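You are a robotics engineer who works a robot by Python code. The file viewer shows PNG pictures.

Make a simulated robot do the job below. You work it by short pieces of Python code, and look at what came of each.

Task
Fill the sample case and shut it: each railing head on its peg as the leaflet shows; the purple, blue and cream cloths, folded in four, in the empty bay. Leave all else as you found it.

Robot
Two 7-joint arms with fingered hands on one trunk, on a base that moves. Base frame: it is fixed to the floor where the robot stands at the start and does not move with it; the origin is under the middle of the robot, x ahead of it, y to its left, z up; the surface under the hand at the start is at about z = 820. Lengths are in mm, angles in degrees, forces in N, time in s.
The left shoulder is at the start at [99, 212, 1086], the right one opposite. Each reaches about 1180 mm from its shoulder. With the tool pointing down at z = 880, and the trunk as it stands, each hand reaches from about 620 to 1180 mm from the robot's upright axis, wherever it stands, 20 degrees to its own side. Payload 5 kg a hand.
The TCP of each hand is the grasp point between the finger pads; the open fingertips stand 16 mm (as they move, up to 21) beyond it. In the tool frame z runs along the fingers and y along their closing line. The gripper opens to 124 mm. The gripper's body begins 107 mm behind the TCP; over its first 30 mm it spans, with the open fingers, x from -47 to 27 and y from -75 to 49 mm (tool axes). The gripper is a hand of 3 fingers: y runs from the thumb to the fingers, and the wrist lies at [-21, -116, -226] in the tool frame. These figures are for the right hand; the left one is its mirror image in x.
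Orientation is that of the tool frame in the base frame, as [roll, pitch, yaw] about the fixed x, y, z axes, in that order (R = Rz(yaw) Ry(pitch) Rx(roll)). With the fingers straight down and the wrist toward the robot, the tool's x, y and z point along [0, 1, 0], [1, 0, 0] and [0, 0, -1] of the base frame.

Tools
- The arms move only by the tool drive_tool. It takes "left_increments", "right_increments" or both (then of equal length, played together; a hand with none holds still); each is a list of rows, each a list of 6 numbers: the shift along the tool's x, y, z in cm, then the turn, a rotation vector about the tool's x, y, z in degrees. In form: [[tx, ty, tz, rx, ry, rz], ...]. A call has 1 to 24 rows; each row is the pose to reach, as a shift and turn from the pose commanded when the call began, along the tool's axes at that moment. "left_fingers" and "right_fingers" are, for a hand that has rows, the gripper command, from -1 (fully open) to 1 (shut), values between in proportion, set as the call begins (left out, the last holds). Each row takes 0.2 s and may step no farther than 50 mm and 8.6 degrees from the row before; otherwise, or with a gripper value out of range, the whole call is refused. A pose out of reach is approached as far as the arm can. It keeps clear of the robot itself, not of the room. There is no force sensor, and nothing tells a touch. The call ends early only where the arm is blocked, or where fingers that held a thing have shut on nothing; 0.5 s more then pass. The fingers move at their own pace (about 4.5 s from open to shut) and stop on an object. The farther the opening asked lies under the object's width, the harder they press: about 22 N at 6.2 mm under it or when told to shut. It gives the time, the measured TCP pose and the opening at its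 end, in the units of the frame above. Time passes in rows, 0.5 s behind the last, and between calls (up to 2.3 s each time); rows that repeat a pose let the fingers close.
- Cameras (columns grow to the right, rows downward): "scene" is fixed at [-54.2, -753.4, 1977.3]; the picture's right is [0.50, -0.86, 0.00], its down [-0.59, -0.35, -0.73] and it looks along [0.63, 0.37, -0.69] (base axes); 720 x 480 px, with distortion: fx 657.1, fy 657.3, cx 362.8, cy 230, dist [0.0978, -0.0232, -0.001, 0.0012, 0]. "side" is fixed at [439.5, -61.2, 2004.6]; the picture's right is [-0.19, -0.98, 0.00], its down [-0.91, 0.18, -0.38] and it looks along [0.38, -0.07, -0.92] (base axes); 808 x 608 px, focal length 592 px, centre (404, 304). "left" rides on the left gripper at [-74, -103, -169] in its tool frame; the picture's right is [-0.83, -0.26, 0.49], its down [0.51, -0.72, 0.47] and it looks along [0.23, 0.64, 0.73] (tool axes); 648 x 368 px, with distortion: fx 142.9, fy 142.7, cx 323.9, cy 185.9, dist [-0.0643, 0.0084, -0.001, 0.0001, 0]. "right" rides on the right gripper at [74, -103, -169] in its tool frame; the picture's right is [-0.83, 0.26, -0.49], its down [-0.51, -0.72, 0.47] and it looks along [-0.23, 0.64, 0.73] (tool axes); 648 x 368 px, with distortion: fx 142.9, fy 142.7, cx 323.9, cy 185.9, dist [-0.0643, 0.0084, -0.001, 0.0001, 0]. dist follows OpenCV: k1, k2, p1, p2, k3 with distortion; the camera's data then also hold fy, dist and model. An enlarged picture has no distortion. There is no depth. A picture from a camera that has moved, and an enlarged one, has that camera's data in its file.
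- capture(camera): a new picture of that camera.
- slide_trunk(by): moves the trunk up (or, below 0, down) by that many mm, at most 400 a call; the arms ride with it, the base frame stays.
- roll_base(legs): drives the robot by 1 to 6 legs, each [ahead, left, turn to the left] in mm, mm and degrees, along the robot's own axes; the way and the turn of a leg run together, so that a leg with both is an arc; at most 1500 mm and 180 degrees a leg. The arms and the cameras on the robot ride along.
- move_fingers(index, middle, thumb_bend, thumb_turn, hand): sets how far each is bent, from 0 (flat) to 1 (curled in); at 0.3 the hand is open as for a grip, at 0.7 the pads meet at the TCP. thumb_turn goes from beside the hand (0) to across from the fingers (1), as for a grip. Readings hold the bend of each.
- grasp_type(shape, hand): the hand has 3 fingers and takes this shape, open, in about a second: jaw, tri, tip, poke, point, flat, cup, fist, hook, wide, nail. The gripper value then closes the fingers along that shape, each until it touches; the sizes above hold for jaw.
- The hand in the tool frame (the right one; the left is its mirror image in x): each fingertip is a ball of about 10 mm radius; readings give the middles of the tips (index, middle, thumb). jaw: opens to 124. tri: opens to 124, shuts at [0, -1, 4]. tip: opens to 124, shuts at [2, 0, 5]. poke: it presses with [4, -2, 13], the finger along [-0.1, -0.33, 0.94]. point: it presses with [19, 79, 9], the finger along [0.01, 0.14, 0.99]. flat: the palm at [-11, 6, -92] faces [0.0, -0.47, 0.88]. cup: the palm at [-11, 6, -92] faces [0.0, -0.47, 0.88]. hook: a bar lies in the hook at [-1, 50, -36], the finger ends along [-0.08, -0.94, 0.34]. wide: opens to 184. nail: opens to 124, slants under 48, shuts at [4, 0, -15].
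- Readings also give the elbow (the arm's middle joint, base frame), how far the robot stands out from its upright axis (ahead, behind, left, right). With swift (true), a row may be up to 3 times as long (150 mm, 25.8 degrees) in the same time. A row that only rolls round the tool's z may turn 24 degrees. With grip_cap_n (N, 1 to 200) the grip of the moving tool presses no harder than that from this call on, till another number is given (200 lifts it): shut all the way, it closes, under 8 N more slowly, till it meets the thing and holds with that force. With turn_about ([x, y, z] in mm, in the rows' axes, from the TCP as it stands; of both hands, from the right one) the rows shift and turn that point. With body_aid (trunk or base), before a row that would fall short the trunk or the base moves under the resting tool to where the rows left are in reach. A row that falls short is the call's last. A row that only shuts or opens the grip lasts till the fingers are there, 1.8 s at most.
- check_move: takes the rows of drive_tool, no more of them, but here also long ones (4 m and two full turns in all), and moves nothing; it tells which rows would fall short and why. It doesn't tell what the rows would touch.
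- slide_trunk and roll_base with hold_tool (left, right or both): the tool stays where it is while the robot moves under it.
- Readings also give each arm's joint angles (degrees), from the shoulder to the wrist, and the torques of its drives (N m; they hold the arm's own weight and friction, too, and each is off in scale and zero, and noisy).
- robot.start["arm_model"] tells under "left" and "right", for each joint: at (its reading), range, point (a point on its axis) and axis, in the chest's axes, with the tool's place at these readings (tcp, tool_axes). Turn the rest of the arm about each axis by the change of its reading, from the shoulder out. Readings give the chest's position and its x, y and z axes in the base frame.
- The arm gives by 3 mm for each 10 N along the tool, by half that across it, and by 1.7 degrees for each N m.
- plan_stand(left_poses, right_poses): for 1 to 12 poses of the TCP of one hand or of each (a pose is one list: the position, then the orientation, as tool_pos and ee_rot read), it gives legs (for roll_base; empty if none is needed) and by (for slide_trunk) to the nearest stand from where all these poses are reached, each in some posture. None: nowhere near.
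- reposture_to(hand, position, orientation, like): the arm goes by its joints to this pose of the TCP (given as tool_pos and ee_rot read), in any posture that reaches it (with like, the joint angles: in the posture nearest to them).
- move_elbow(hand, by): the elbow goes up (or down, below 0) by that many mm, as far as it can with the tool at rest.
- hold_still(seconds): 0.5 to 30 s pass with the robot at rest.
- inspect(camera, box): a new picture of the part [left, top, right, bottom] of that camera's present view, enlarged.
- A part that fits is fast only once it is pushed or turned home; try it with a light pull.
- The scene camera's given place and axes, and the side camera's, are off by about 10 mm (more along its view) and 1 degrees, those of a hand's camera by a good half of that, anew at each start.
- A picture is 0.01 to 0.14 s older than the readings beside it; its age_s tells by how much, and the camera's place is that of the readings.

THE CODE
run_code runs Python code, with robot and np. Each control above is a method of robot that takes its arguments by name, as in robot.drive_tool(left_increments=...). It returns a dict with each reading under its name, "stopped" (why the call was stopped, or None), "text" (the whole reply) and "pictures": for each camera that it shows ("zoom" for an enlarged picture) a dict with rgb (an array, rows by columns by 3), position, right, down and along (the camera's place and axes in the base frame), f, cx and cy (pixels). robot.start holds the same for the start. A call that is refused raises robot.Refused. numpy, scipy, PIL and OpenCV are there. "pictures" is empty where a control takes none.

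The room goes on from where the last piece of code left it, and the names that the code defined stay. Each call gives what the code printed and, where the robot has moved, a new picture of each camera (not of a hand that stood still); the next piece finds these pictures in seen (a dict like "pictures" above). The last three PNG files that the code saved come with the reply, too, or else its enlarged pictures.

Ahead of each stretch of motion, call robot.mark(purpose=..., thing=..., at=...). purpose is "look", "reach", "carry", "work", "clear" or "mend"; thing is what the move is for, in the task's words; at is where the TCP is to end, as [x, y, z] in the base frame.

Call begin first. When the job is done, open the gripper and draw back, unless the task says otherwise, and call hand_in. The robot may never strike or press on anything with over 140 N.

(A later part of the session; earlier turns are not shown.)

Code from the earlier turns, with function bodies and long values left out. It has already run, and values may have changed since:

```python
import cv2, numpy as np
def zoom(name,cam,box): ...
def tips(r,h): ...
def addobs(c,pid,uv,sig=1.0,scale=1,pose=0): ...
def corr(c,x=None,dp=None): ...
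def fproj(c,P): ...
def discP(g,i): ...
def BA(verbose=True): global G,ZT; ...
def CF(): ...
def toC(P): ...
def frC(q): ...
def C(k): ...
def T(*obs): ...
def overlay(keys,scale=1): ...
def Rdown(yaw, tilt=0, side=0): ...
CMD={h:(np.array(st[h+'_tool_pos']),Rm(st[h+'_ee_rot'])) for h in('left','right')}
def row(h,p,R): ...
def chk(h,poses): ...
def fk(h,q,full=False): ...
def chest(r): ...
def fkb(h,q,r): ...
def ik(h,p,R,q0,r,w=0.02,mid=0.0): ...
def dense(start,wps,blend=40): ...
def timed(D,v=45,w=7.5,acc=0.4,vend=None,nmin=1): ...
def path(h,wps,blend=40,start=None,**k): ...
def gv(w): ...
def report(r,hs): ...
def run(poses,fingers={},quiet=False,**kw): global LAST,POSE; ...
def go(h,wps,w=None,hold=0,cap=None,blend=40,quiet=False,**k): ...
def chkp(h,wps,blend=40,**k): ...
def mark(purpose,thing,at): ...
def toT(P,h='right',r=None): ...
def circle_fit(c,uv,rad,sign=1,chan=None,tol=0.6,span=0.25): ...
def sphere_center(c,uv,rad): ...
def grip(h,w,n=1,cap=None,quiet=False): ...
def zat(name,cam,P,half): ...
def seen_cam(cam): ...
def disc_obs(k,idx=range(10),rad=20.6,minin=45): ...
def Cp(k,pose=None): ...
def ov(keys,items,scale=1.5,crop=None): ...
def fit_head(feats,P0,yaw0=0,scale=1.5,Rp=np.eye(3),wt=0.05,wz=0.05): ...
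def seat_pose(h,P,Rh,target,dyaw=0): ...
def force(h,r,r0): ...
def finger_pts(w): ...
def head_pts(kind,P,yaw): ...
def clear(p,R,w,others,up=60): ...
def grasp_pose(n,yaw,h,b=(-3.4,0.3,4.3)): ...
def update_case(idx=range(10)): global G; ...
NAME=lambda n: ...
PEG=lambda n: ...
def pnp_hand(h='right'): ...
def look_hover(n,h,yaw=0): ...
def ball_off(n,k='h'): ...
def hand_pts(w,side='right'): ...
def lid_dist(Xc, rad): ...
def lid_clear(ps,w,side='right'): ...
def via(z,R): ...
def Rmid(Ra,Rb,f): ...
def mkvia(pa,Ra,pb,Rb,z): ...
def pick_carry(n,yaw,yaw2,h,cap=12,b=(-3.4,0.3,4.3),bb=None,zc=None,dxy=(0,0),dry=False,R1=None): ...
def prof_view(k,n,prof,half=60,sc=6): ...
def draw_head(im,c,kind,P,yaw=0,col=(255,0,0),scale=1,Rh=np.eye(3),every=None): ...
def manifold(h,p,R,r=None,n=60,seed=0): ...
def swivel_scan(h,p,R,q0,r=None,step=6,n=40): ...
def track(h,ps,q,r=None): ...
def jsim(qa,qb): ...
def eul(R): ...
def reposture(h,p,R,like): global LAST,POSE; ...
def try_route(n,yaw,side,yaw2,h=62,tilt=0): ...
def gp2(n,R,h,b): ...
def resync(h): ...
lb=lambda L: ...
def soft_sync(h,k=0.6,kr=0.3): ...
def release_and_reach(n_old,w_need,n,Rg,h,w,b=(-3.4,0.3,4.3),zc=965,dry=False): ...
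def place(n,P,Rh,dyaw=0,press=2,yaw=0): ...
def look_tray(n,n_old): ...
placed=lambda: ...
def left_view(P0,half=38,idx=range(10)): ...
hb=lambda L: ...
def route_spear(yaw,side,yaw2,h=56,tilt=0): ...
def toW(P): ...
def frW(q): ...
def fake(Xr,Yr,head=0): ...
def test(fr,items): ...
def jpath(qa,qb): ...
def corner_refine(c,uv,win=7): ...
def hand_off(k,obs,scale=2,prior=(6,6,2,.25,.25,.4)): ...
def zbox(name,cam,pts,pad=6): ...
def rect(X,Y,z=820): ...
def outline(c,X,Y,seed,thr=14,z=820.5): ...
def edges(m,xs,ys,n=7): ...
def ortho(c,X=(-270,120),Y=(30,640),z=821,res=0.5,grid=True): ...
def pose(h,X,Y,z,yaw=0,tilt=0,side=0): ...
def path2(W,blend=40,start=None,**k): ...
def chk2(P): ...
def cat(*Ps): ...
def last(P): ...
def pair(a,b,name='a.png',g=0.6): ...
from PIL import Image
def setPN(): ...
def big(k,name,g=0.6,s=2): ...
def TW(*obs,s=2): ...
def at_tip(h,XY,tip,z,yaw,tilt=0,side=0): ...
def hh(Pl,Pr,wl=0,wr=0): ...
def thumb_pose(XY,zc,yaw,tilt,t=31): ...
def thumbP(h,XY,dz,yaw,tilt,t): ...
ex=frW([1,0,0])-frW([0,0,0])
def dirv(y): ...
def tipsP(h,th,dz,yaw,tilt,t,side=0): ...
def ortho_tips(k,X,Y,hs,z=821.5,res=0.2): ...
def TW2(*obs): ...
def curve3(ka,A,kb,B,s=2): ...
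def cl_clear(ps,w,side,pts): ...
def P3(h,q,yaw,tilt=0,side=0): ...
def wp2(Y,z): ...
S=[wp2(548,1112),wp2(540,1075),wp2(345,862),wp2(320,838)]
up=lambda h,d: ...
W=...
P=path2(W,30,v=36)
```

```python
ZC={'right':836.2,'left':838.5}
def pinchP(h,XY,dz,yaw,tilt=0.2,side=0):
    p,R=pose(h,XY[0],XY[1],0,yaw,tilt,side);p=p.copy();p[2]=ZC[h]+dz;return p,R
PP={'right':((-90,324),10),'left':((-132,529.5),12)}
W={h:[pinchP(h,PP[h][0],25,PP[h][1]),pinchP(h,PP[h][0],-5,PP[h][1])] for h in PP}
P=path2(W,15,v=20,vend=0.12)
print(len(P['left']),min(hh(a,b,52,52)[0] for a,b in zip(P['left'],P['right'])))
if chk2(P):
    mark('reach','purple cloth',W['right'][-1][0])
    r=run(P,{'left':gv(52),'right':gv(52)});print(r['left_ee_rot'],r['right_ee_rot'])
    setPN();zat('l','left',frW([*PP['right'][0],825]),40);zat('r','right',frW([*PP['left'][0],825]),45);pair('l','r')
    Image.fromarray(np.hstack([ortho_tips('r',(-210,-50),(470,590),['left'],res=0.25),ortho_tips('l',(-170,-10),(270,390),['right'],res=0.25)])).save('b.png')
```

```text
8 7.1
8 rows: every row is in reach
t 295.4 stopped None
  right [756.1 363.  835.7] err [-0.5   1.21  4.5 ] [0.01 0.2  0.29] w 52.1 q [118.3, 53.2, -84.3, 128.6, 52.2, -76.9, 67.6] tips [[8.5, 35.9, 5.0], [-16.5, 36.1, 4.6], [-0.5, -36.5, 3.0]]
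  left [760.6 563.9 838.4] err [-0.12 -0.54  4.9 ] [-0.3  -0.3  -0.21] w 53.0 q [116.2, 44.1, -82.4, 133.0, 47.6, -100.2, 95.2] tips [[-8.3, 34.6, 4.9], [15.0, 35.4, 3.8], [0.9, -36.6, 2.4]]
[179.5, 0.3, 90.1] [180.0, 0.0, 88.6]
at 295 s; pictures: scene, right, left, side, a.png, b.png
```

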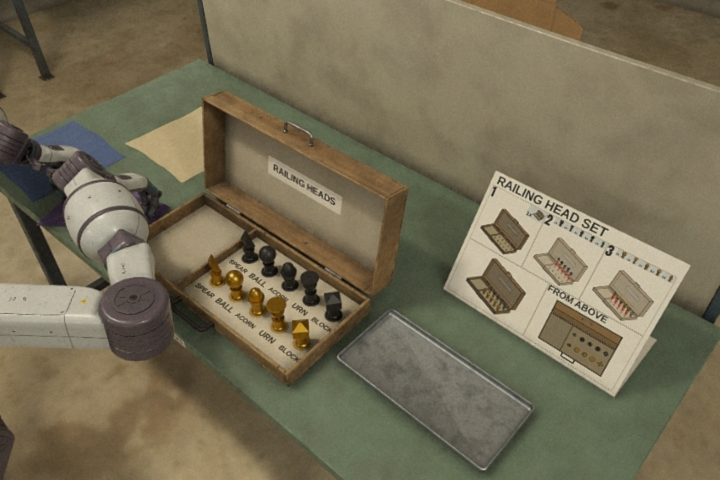

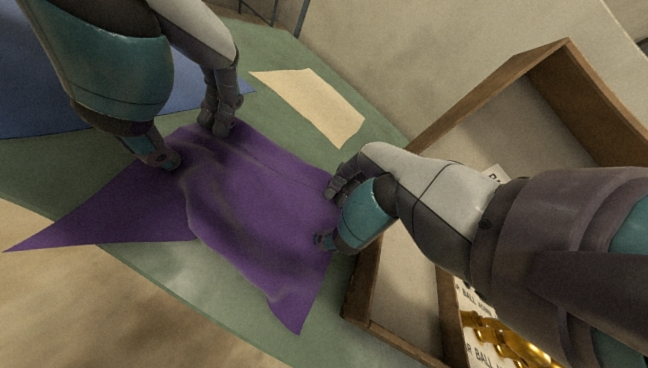

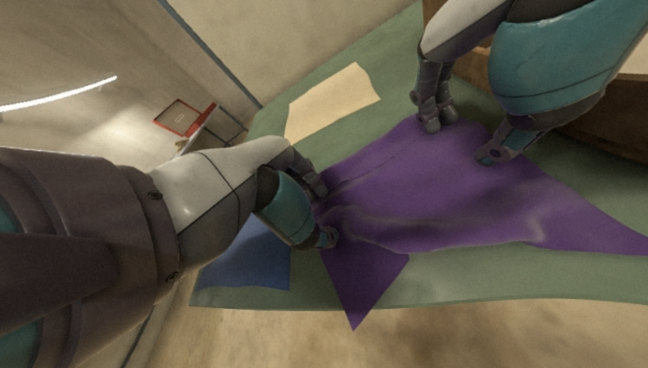

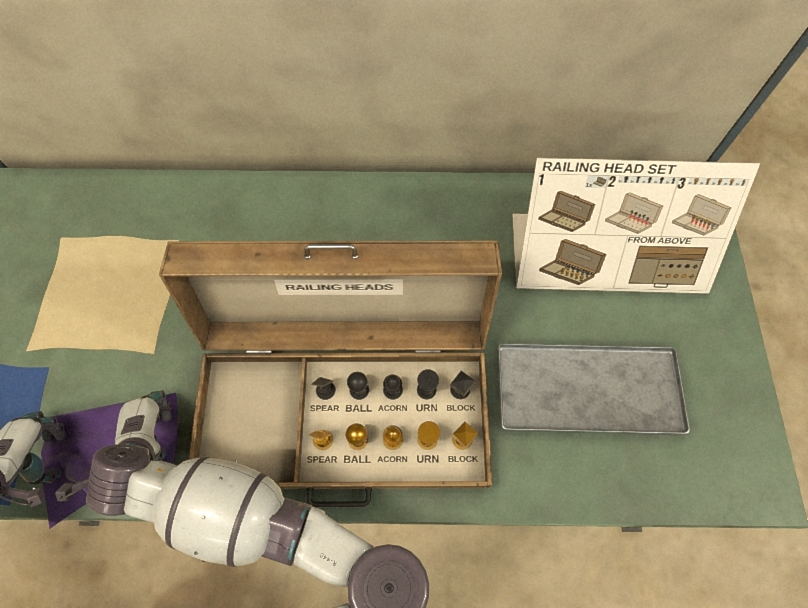

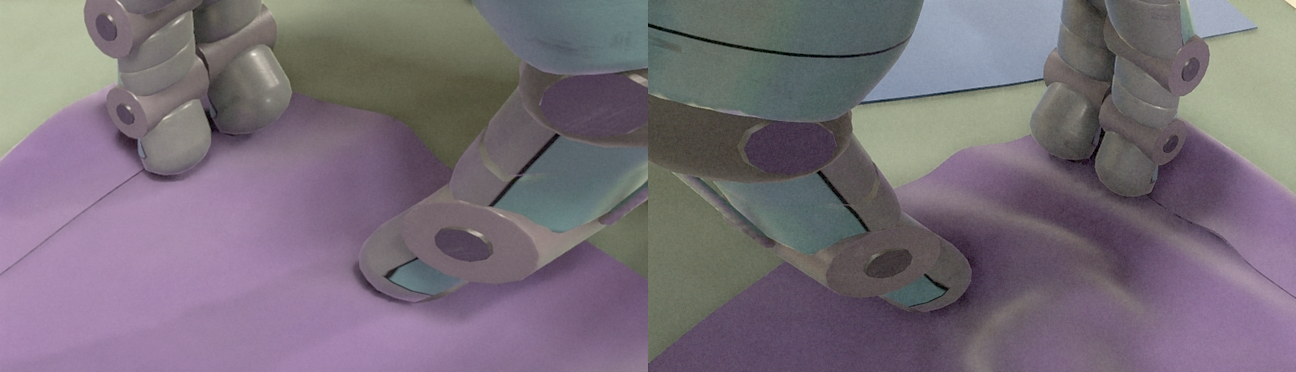

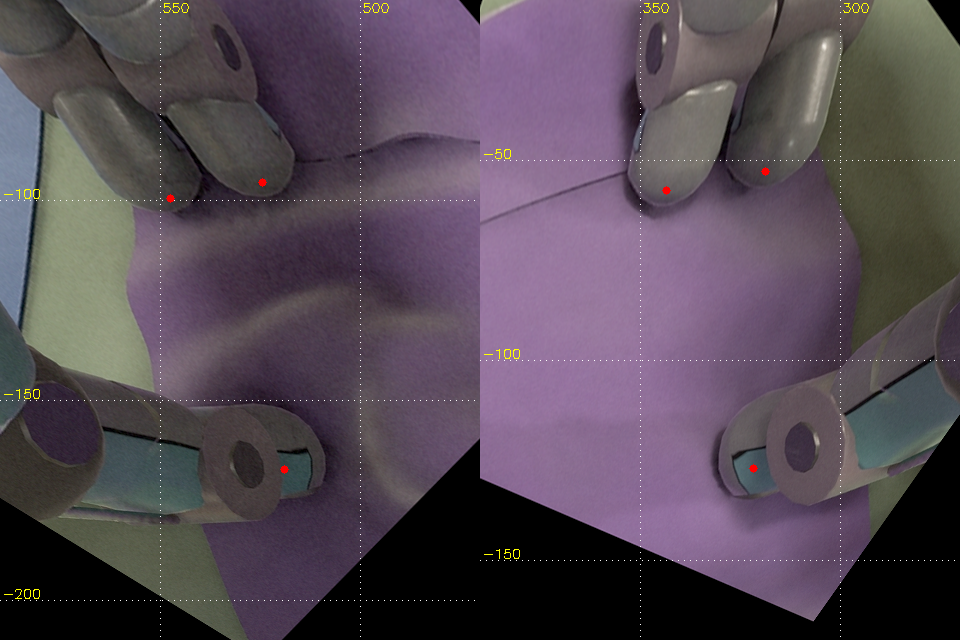

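```python
def pinch_close(hs,w1=24):
    B={h:CMD[h] for h in hs}
    run({h:[B[h]]*4 for h in hs},{h:gv(w1) for h in hs})
    return run({h:[(B[h][0]+[0,0,1],B[h][1])]*4 for h in hs},{h:1.0 for h in hs})
r=pinch_close(['left','right'])
setPN();zat('l','left',frW([*PP['right'][0],825]),40);zat('r','right',frW([*PP['left'][0],825]),45);pair('l','r')
zat('l2','left',frW([-110,430,825]),95);zat('r2','right',frW([-110,430,825]),95);pair('l2','r2','b.png')
```

```text
t 297.5 stopped None
  left [761.3 564.1 837.2] err [ 0.58 -0.34  3.7 ] [-0.3  -0.4  -0.11] w 16.0 q [116.2, 44.1, -82.5, 133.0, 47.4, -100.3, 95.2] tips [[-8.1, 14.0, 3.8], [15.7, 14.7, 4.8], [-1.3, -14.2, 2.0]]
  right [756.2 363.1 834.3] err [-0.4   1.31  3.1 ] [ 0.1  -0.    0.29] w 17.9 q [118.2, 53.3, -84.3, 128.8, 51.7, -76.8, 67.8] tips [[9.5, 14.1, 3.4], [-15.7, 15.7, 3.2], [0.4, -12.9, 0.8]]
t 299.1 stopped None
  left [761.2 564.1 837.4] err [ 0.48 -0.34  2.9 ] [-0.3  -0.4  -0.11] w 6.0 q [116.2, 44.1, -82.5, 133.1, 47.4, -100.3, 95.3] tips [[-8.9, 10.2, 4.3], [15.1, 7.4, 2.7], [-1.8, -9.8, 2.3]]
  right [756.3 362.2 834.6] err [-0.3   0.41  2.4 ] [ 0.1  -0.    0.29] w 5.9 q [118.2, 53.4, -84.3, 128.8, 51.7, -76.7, 67.8] tips [[9.9, 9.3, 3.8], [-16.5, 6.5, 2.1], [1.3, -9.0, 1.2]]
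at 299 s; pictures: scene, right, left, side, a.png, b.png
```

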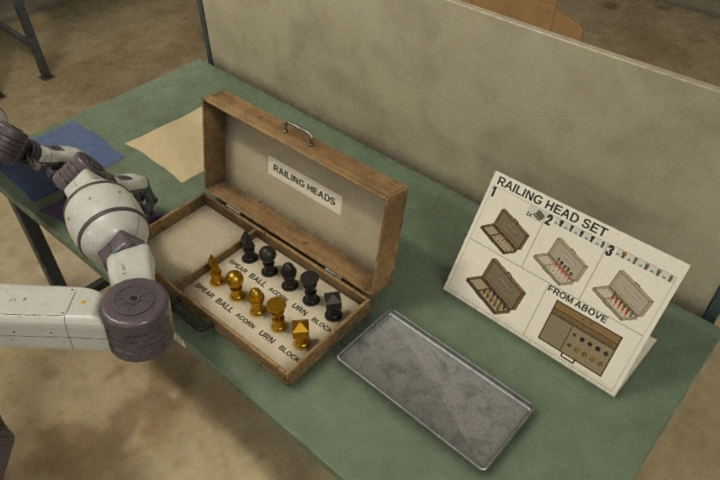

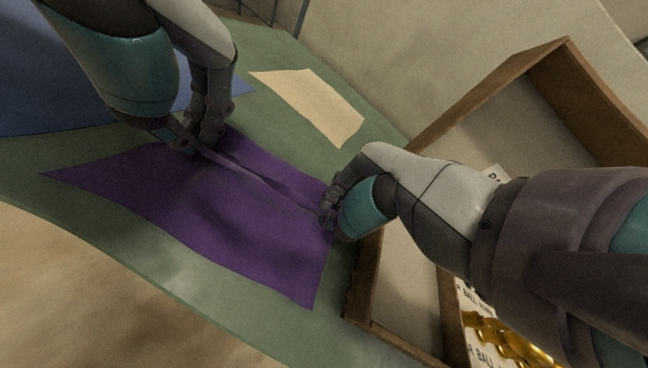

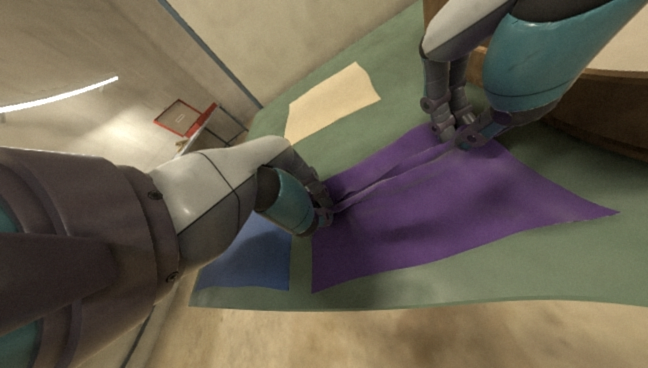

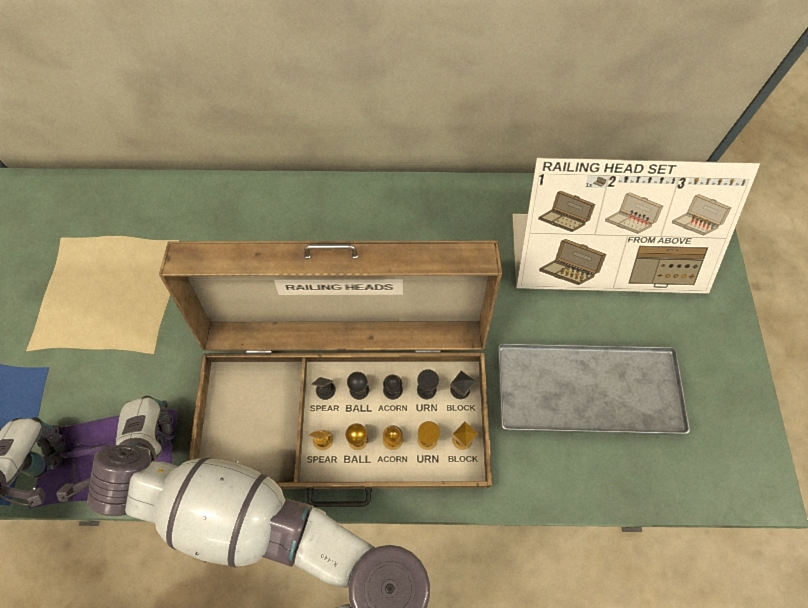

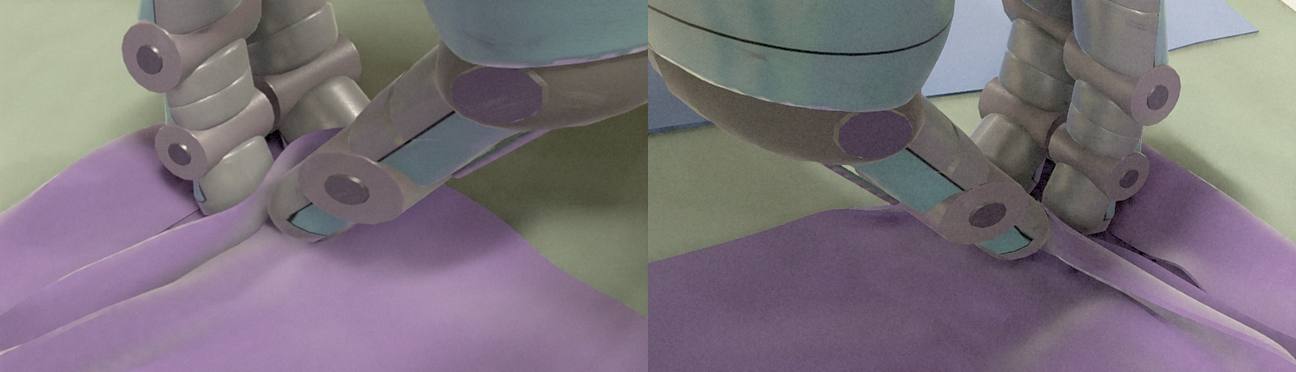

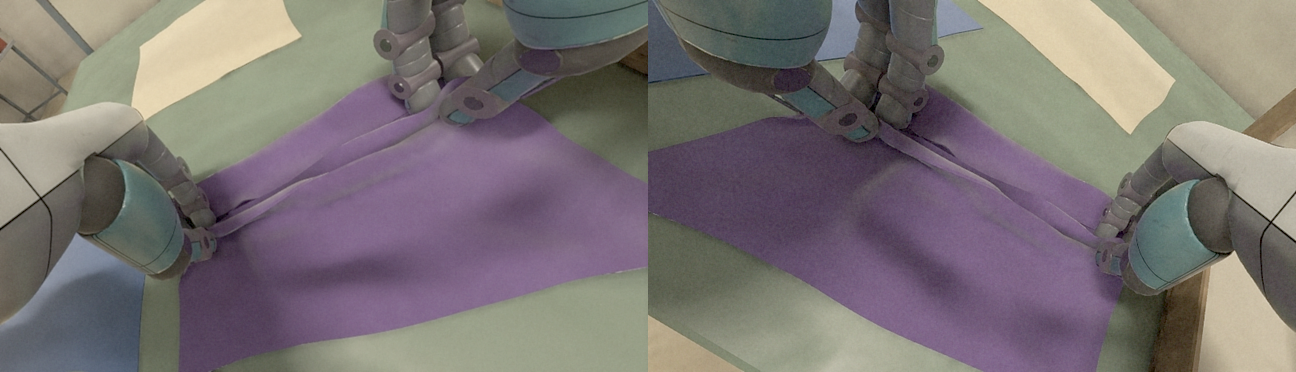

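```python
W={'right':[pose('right',-91,326,862,10,0.2),pose('right',-122,326,985,4,0)],'left':[pose('left',-131,528,864,11,0.2),pose('left',-122,531,987,-4,0)]}
P=path2(W,15,v=22)
print([round(float(np.linalg.norm(a[0]-b[0]))) for a,b in zip(P['left'],P['right'])],min(hh(a,b)[0] for a,b in zip(P['left'],P['right'])))
if chk2(P):
    mark('work','purple cloth',W['right'][-1][0])
    r=run(P)
    setPN();zat('l','left',frW([-120,390,900]),75);zat('r','right',frW([-120,460,900]),75);pair('l','r')
    zbox('s','side',rect((-200,-40),(280,570))+rect((-130,-110),(280,570),980));big('s','b.png',s=1)
```

```text
[202, 200, 199, 198, 198, 198, 198, 198, 199, 199] 5.8
10 rows: every row is in reach
t 301.7 stopped None
  right [725.  371.3 984.7] err [-1.03  1.1   0.  ] [-0.13 -0.18  0.09] w 0.0 q [131.4, 51.5, -76.8, 131.2, 67.8, -90.9, 73.1] tips [[9.6, 8.0, 4.9], [-15.3, 5.8, 2.7], [0.3, -9.4, 2.8]]
  left [770.4 564.1 987.3] err [0.55 0.09 0.5 ] [-0.03 -0.1   0.19] w 4.4 q [127.4, 46.7, -72.1, 129.8, 65.9, -95.8, 74.9] tips [[-10.1, 10.6, 3.8], [15.3, 8.7, 3.6], [-1.1, -8.8, 1.7]]
at 303 s; pictures: scene, right, left, side, a.png, b.png
```

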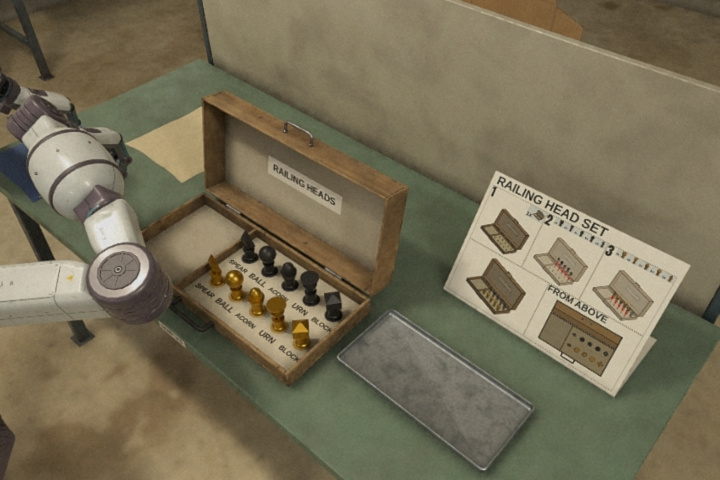

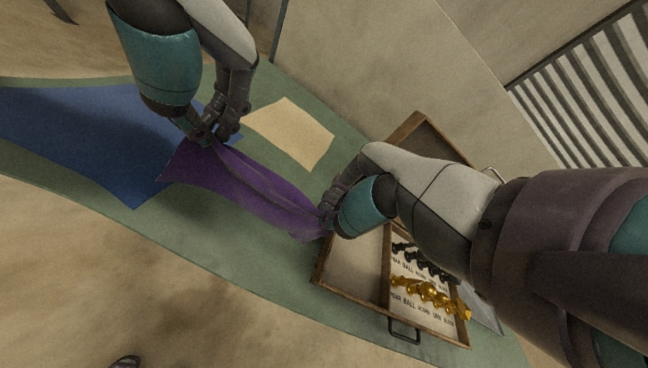

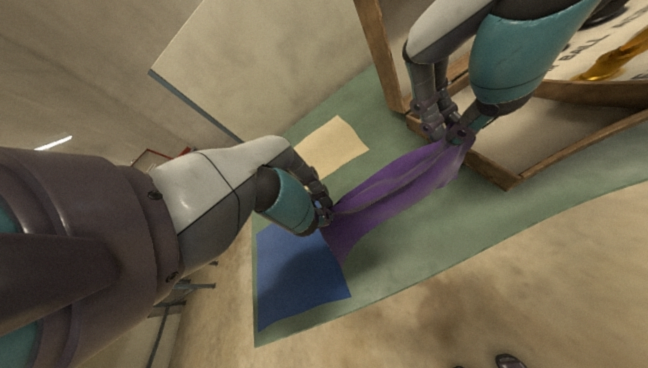

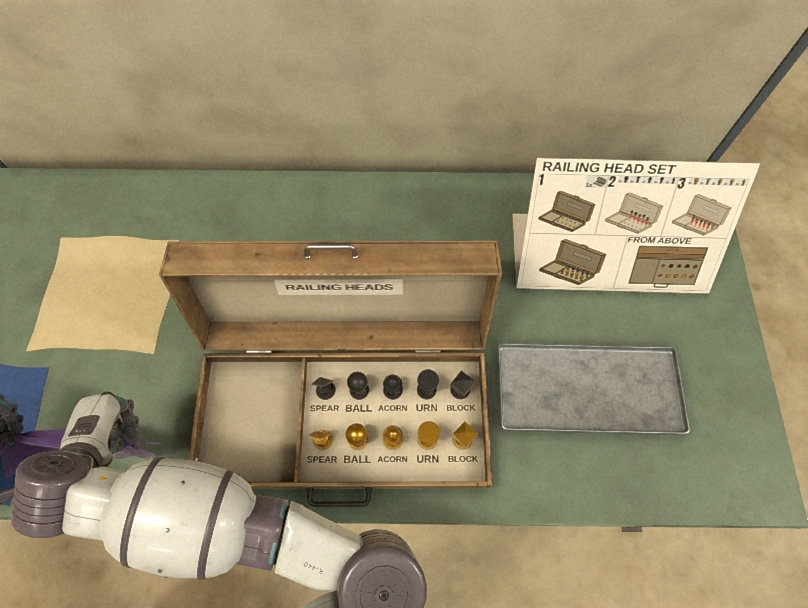

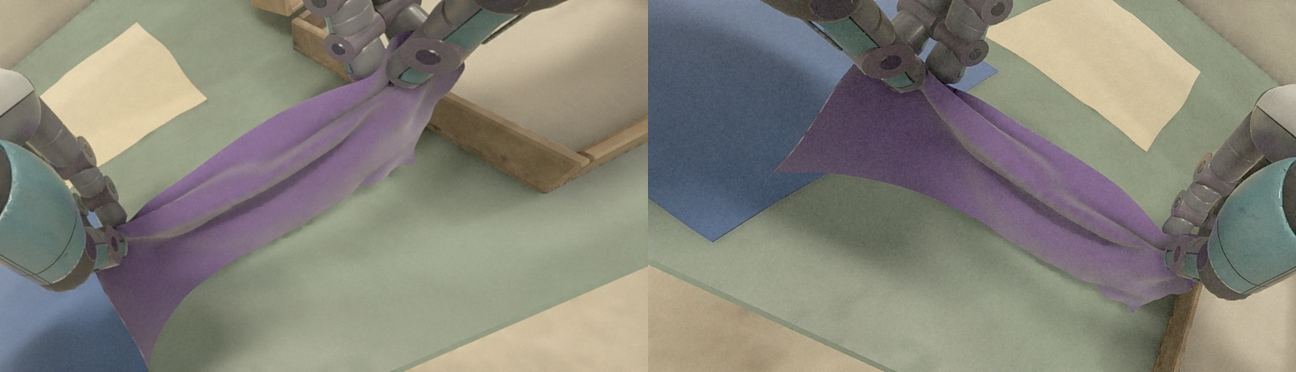

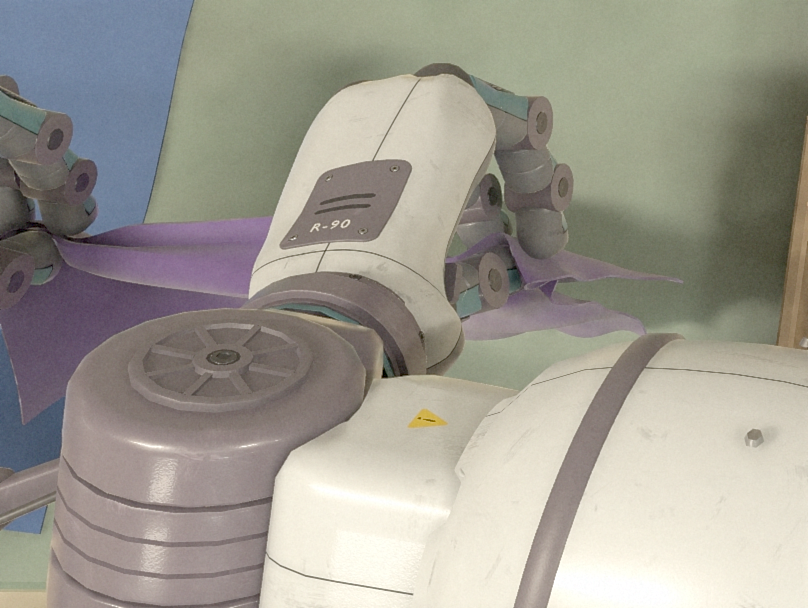

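```python
YY={'right':326,'left':531};YWH={'right':4,'left':-4}
W={h:[pose(h,-108,YY[h],957,YWH[h],0),pose(h,-18,YY[h],ZC[h]+22,YWH[h],0),pose(h,8,YY[h],ZC[h]+5,YWH[h],0)] for h in YY}
P=path2(W,20,v=20,vend=0.25)
print(lid_clear(P['right'],20))
if chk2(P):
    mark('work','purple cloth',W['right'][-1][0])
    r=run(P)
    setPN();box=rect((-150,40),(280,580));zbox('l','left',box);zbox('r','right',box);pair('l','r')
    ims=[ortho(Cp(k),(-170,60),(270,590),z=822,res=0.42)[0] for k in('l','r')]
    Image.fromarray(np.hstack(ims)).save('b.png')
```

```text
43.7
13 rows: every row is in reach
t 305.7 stopped None
  right [853.6 344.2 841.2] err [0.27 0.34 0.3 ] [-0.11 -0.09 -0.01] w 0.0 q [120.2, 46.7, -84.7, 114.5, 52.9, -76.4, 66.5] tips [[10.3, 7.7, 4.7], [-15.4, 3.7, 3.1], [0.3, -9.4, 2.8]]
  left [897.6 537.5 843.7] err [ 0.45 -0.17  0.4 ] [ 0.07 -0.12  0.19] w 4.4 q [116.8, 43.2, -80.2, 113.5, 51.0, -80.6, 67.1] tips [[-10.1, 10.6, 3.8], [15.3, 8.7, 3.6], [-1.1, -8.8, 1.7]]
at 306 s; pictures: scene, right, left, side, a.png, b.png
```

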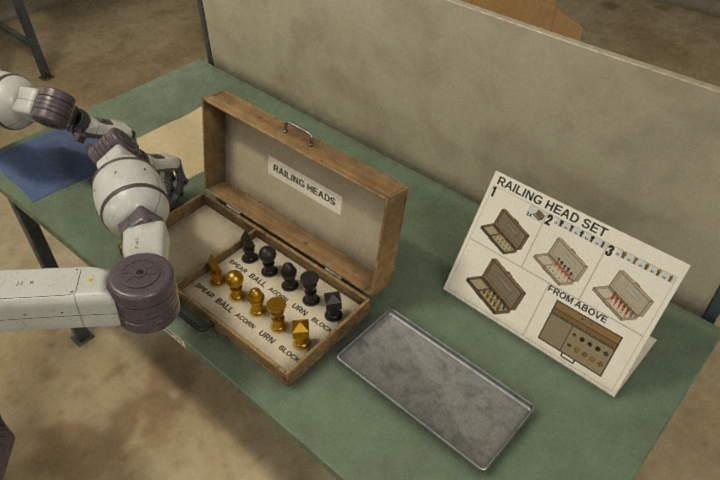

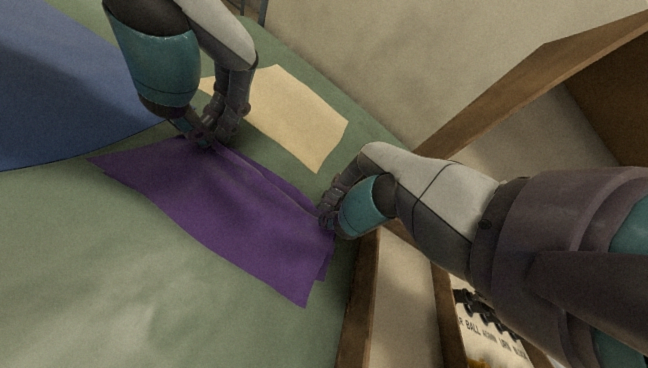

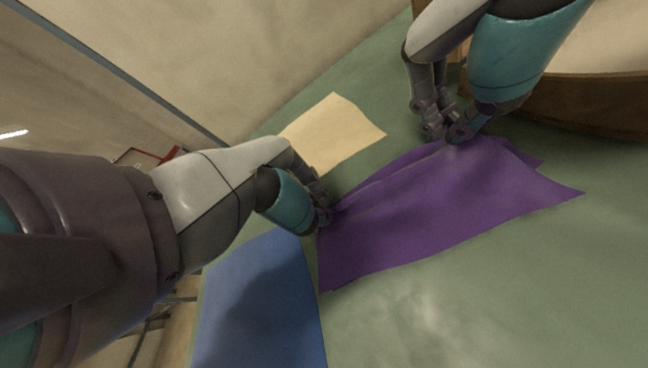

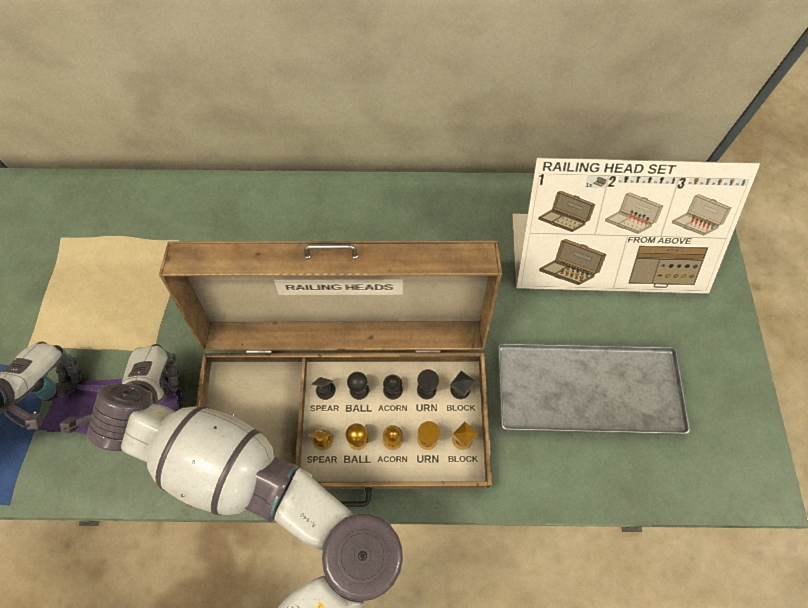

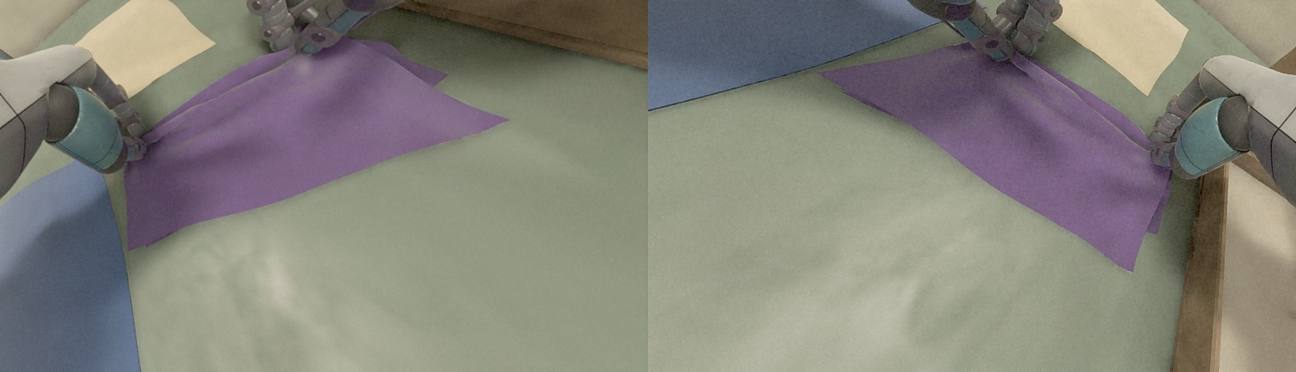

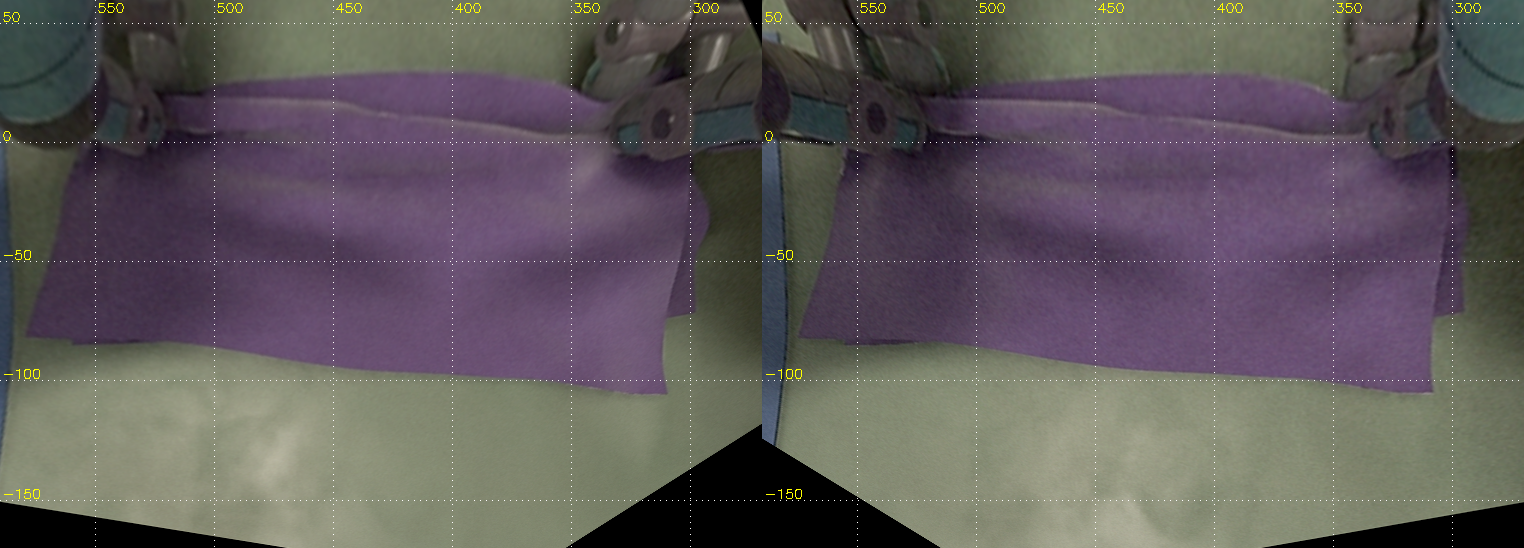

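```python
mark('clear','purple cloth',pose('right',30,326,880,4)[0])
A={h:path(h,[(CMD[h][0]+ex*26+[0,0,-0.5],CMD[h][1])],v=7) for h in YY}
r=run(A,{'left':gv(22),'right':gv(22)},quiet=True)
W={'left':[up('left',45),pose('left',-60,620,935,0,0)],'right':[up('right',45),pose('right',-30,385,925,60,0),pose('right',-42,400,925,88,0)]}
P=path2(W,30,v=36)
print(len(P['left']),min(hh(a,b,44,44)[0] for a,b in zip(P['left'],P['right'])),lid_clear(P['right'],44))
if chk2(P):
    mark('reach','purple cloth',pose('right',-40,434,836,88)[0])
    r=run(P,{'left':gv(42),'right':gv(46)})
    setPN();box=rect((-130,50),(280,590));zbox('l','left',box);zbox('r','right',box);zbox('s','side',box);pair('l','r')
    ims=[ortho(Cp(k) if k!='s' else C(k),(-140,70),(270,600),z=822,res=0.42)[0] for k in('l','r','s')]
    Image.fromarray(np.vstack([np.hstack(ims[:2]),np.hstack([ims[2],ims[2]*0])])).save('b.png')
```

```text
14 21.7 37.4
14 rows: every row is in reach
t 310.5 stopped None
  left [849.4 638.  934.8] err [ 0.57 -0.55  0.  ] [-0.27  0.16  0.09] w 41.3 q [122.1, 55.6, -74.7, 124.4, 60.6, -86.7, 67.0] tips [[-7.5, 29.7, 4.6], [16.2, 29.9, 5.5], [0.6, -32.0, 3.0]]
  right [814.9 424.4 925.2] err [-0.59  0.58  0.5 ] [ 0.34 -0.29 -0.11] w 44.6 q [120.1, 42.3, -73.8, 101.7, 106.5, -70.1, -31.0] tips [[8.8, 31.6, 5.2], [-15.7, 31.5, 4.5], [-0.8, -34.0, 3.7]]
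at 310 s; pictures: scene, right, left, side, a.png, b.png
```

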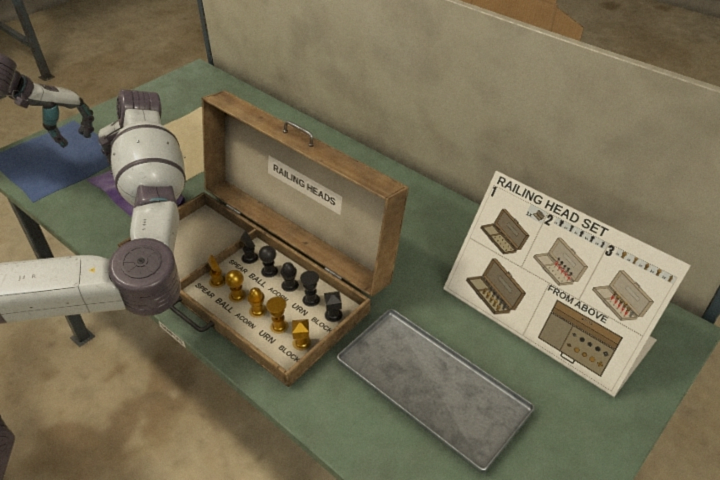

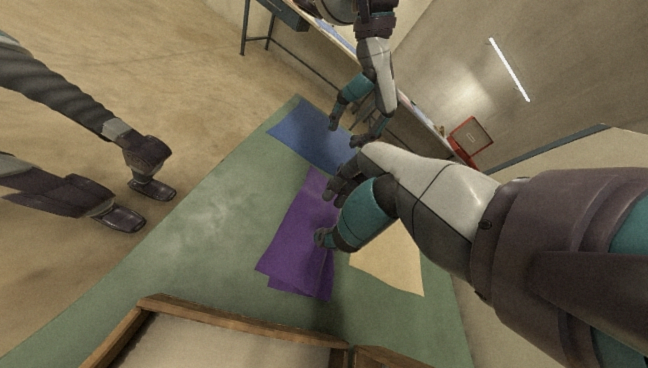

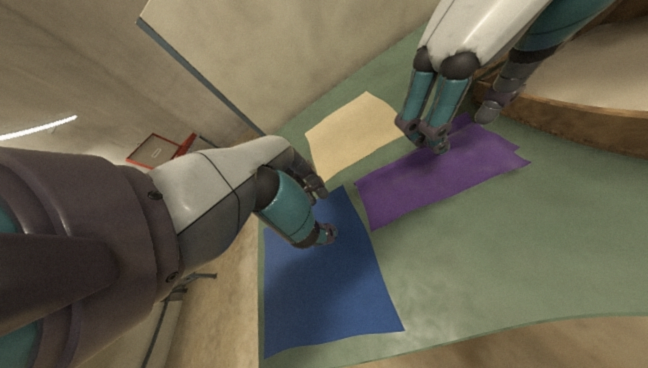

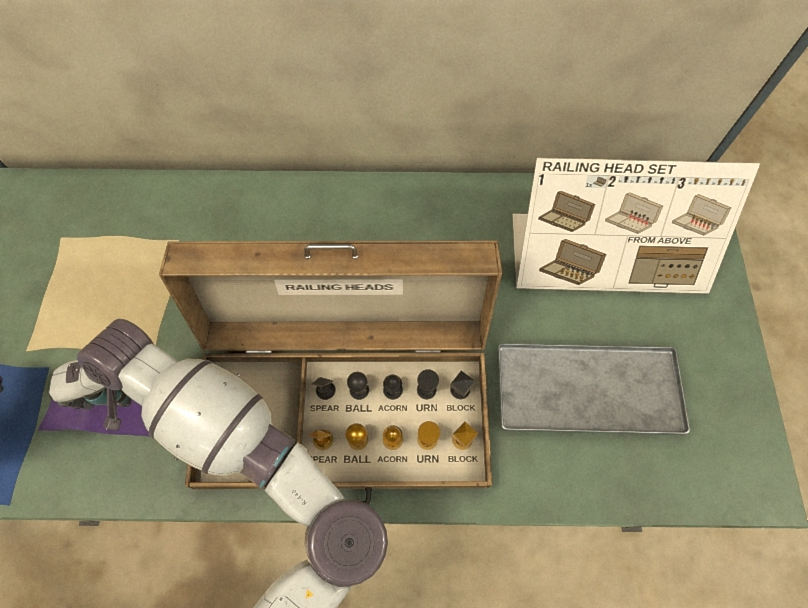

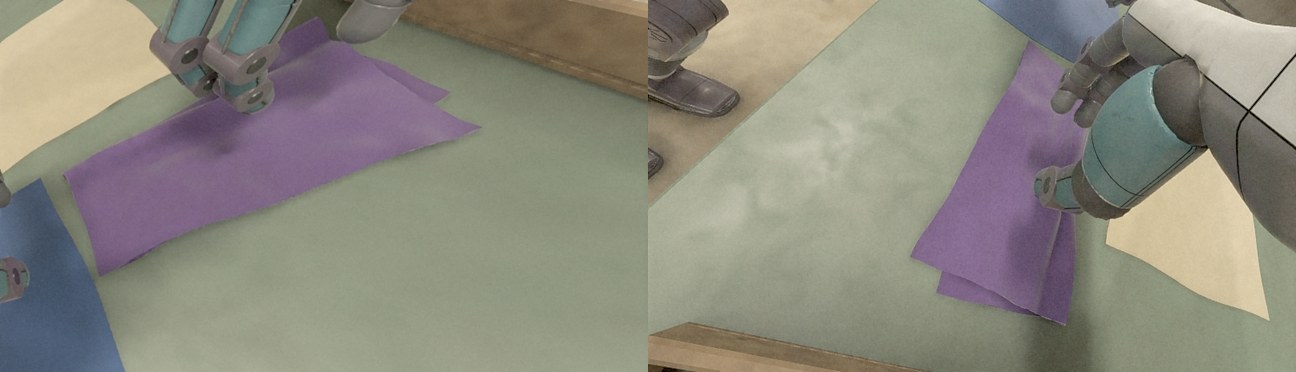

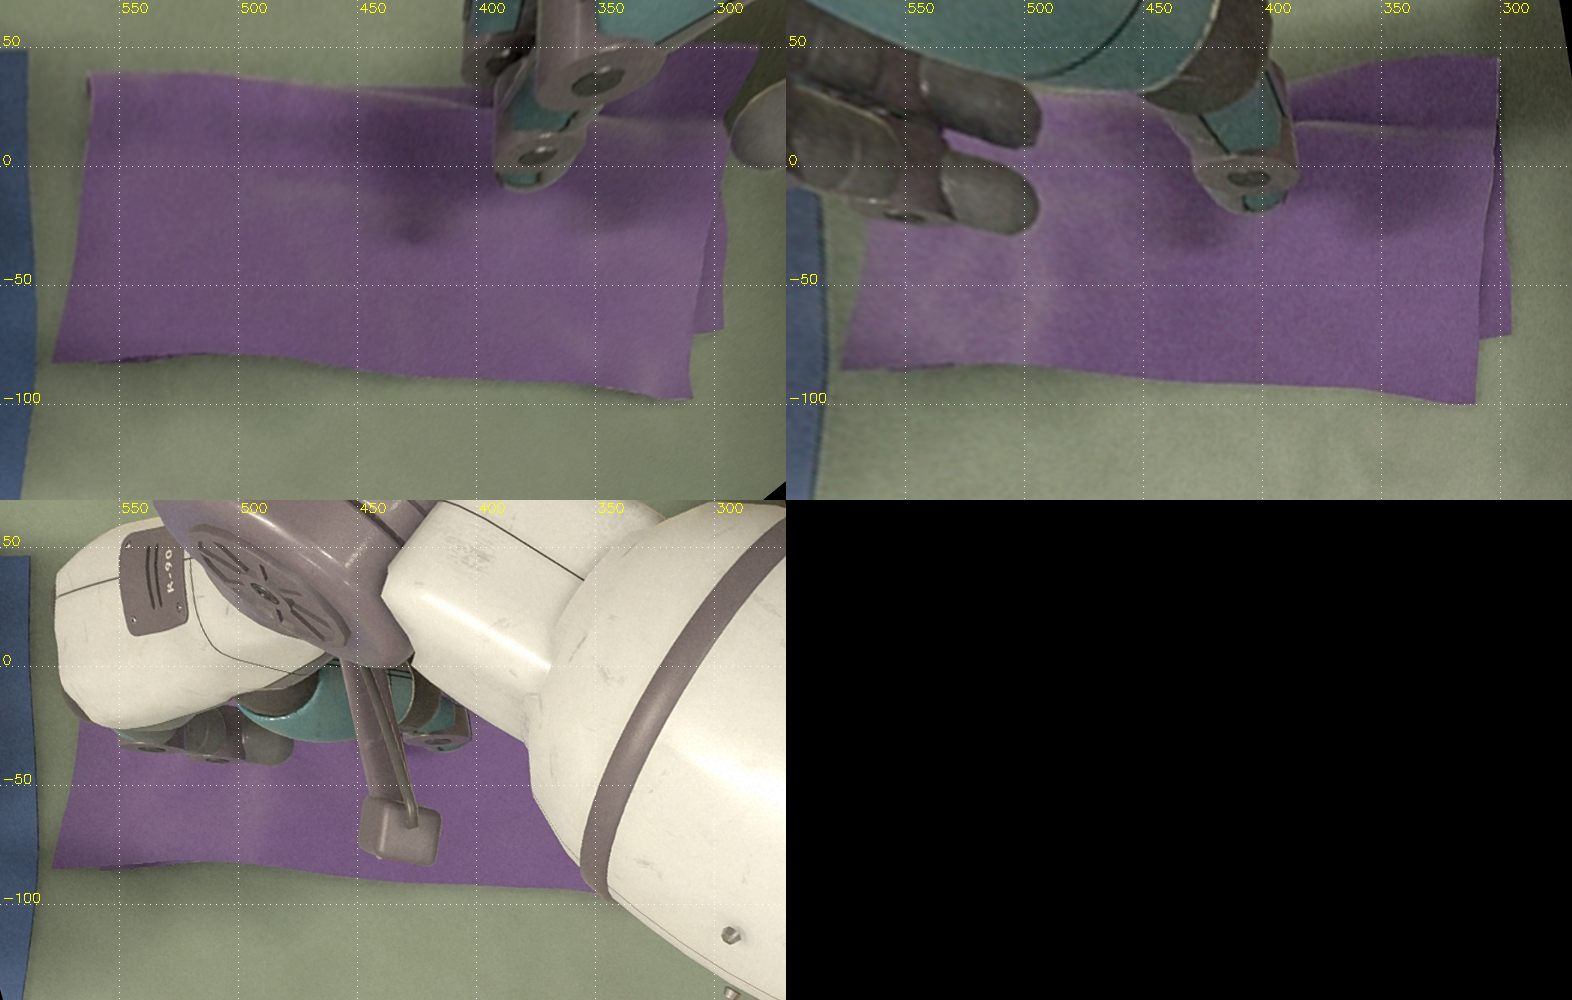

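```python
c2=(-28,432);y2=88
wps=[pinchP('right',c2,30,y2),pinchP('right',c2,-4.2,y2)]
Pr=path('right',wps,25,v=24,vend=0.12)
print(min(hh(CMD['left'],p,44,46)[0] for p in Pr))
if chk2({'right':Pr}):
    r=run({'right':Pr});print(r['right_ee_rot'])
    setPN();zat('l0','left',frW([*c2,825]),50)
    r=pinch_close(['right'],20)
    setPN();zat('l','left',frW([*c2,825]),50);zat('r','right',frW([*c2,825]),70);pair('l0','l');big('r','b.png',s=1.5)
```

```text
108.1
9 rows: every row is in reach
t 312.6 stopped None
  right [835.7 453.3 837.1] err [0.01 0.98 5.1 ] [-0.17 -0.27 -0.21] w 45.2 q [115.6, 38.8, -77.9, 99.2, 101.4, -64.1, -32.5] tips [[8.8, 31.6, 5.2], [-15.7, 31.5, 4.5], [-0.8, -34.0, 3.7]]
[179.9, 0.3, 166.1]
t 314.7 stopped None
  right [835.9 453.5 836. ] err [0.21 1.18 4.  ] [ 0.12 -0.34 -0.21] w 13.8 q [115.4, 38.9, -77.9, 99.3, 101.4, -64.0, -32.6] tips [[8.9, 13.2, 4.2], [-15.7, 13.0, 3.7], [0.0, -14.8, 2.5]]
t 315.8 stopped None
  right [835.6 453.7 836.3] err [-0.09  1.38  3.3 ] [ 0.15 -0.24 -0.21] w 7.4 q [115.4, 38.9, -77.8, 99.3, 101.5, -64.0, -32.6] tips [[7.4, 12.0, 4.6], [-15.1, 9.2, 3.6], [0.8, -10.4, 2.5]]
at 316 s; pictures: scene, right, side, a.png, b.png
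```

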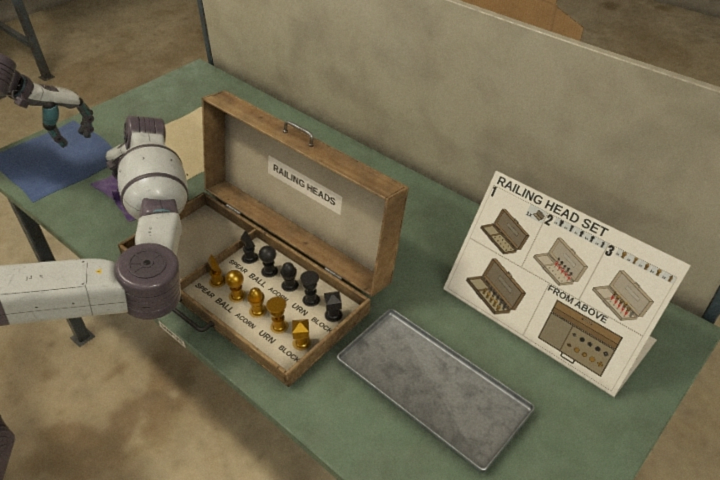

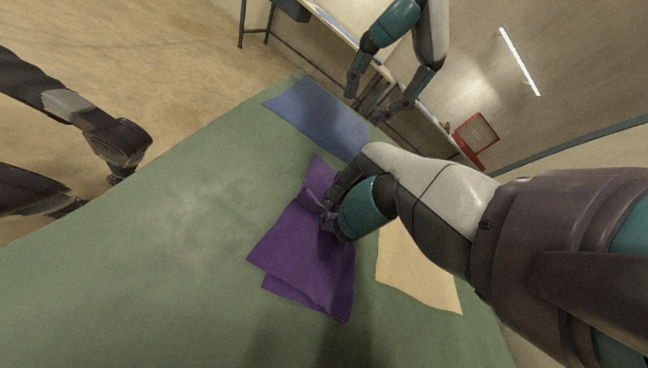

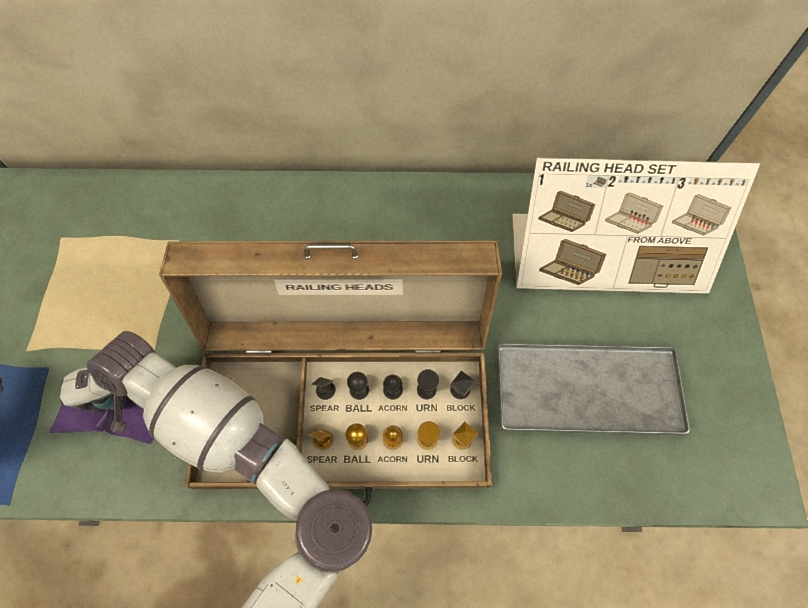

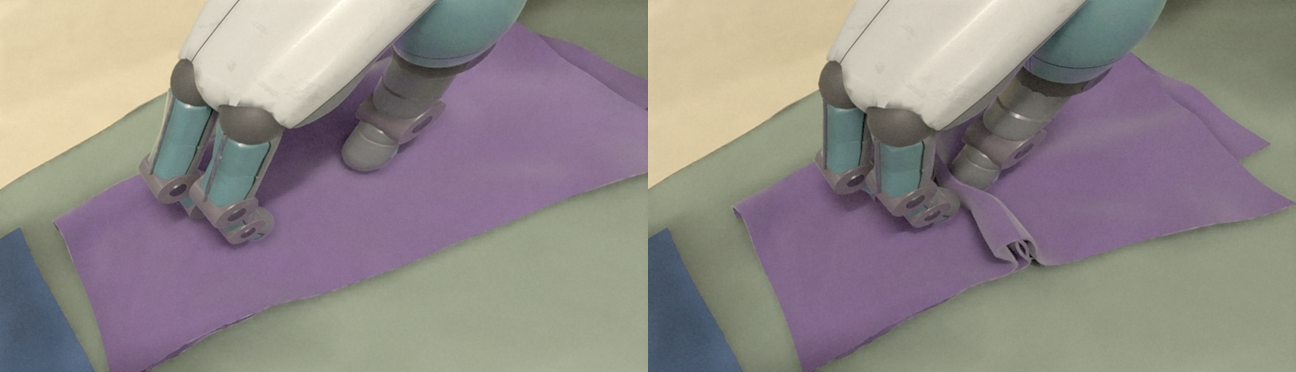

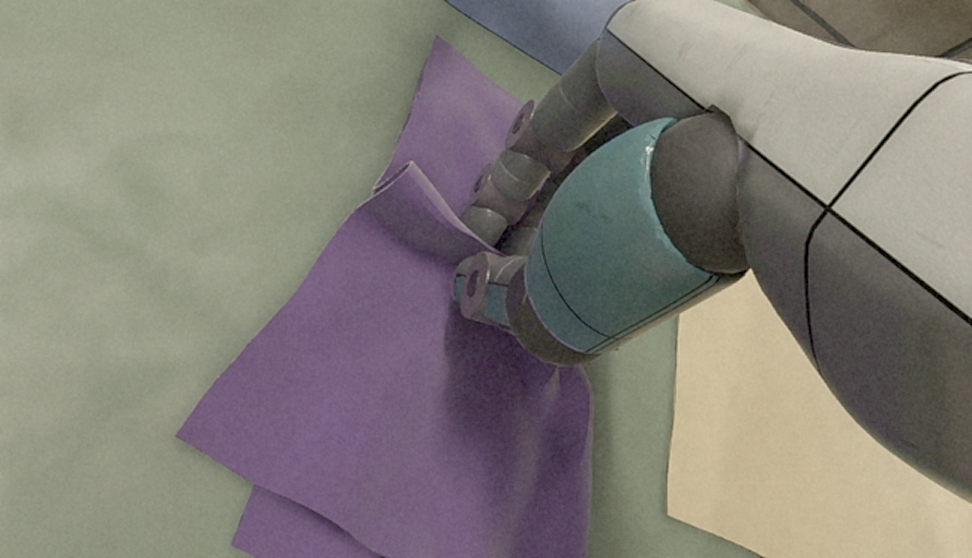

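```python
wps=[pose('right',c2[0],c2[1],900,88,0.2),pose('right',-45,420,1005,90,0)]
mark('work','purple cloth',wps[-1][0])
Pr=path('right',wps,30,v=22)
if chk2({'right':Pr}):
    r=run({'right':Pr})
    setPN();zat('l','left',frW([-45,420,930]),60);zat('r','right',frW([-45,420,930]),60);pair('l','r')
    zat('s','side',frW([-45,420,930]),60);zat('sc','scene',frW([-45,420,930]),60);big('s','b.png',s=1)
```

```text
10 rows: every row is in reach
t 318.4 stopped None
  right [ 816.4  444.3 1004.8] err [-0.18  0.41  0.1 ] [-0.02 -0.1  -0.01] w 6.8 q [126.5, 38.9, -72.3, 98.8, 111.0, -75.2, -29.5] tips [[7.4, 12.0, 4.6], [-16.4, 8.9, 3.8], [0.8, -10.4, 2.5]]
at 320 s; pictures: scene, right, side, a.png, b.png
```

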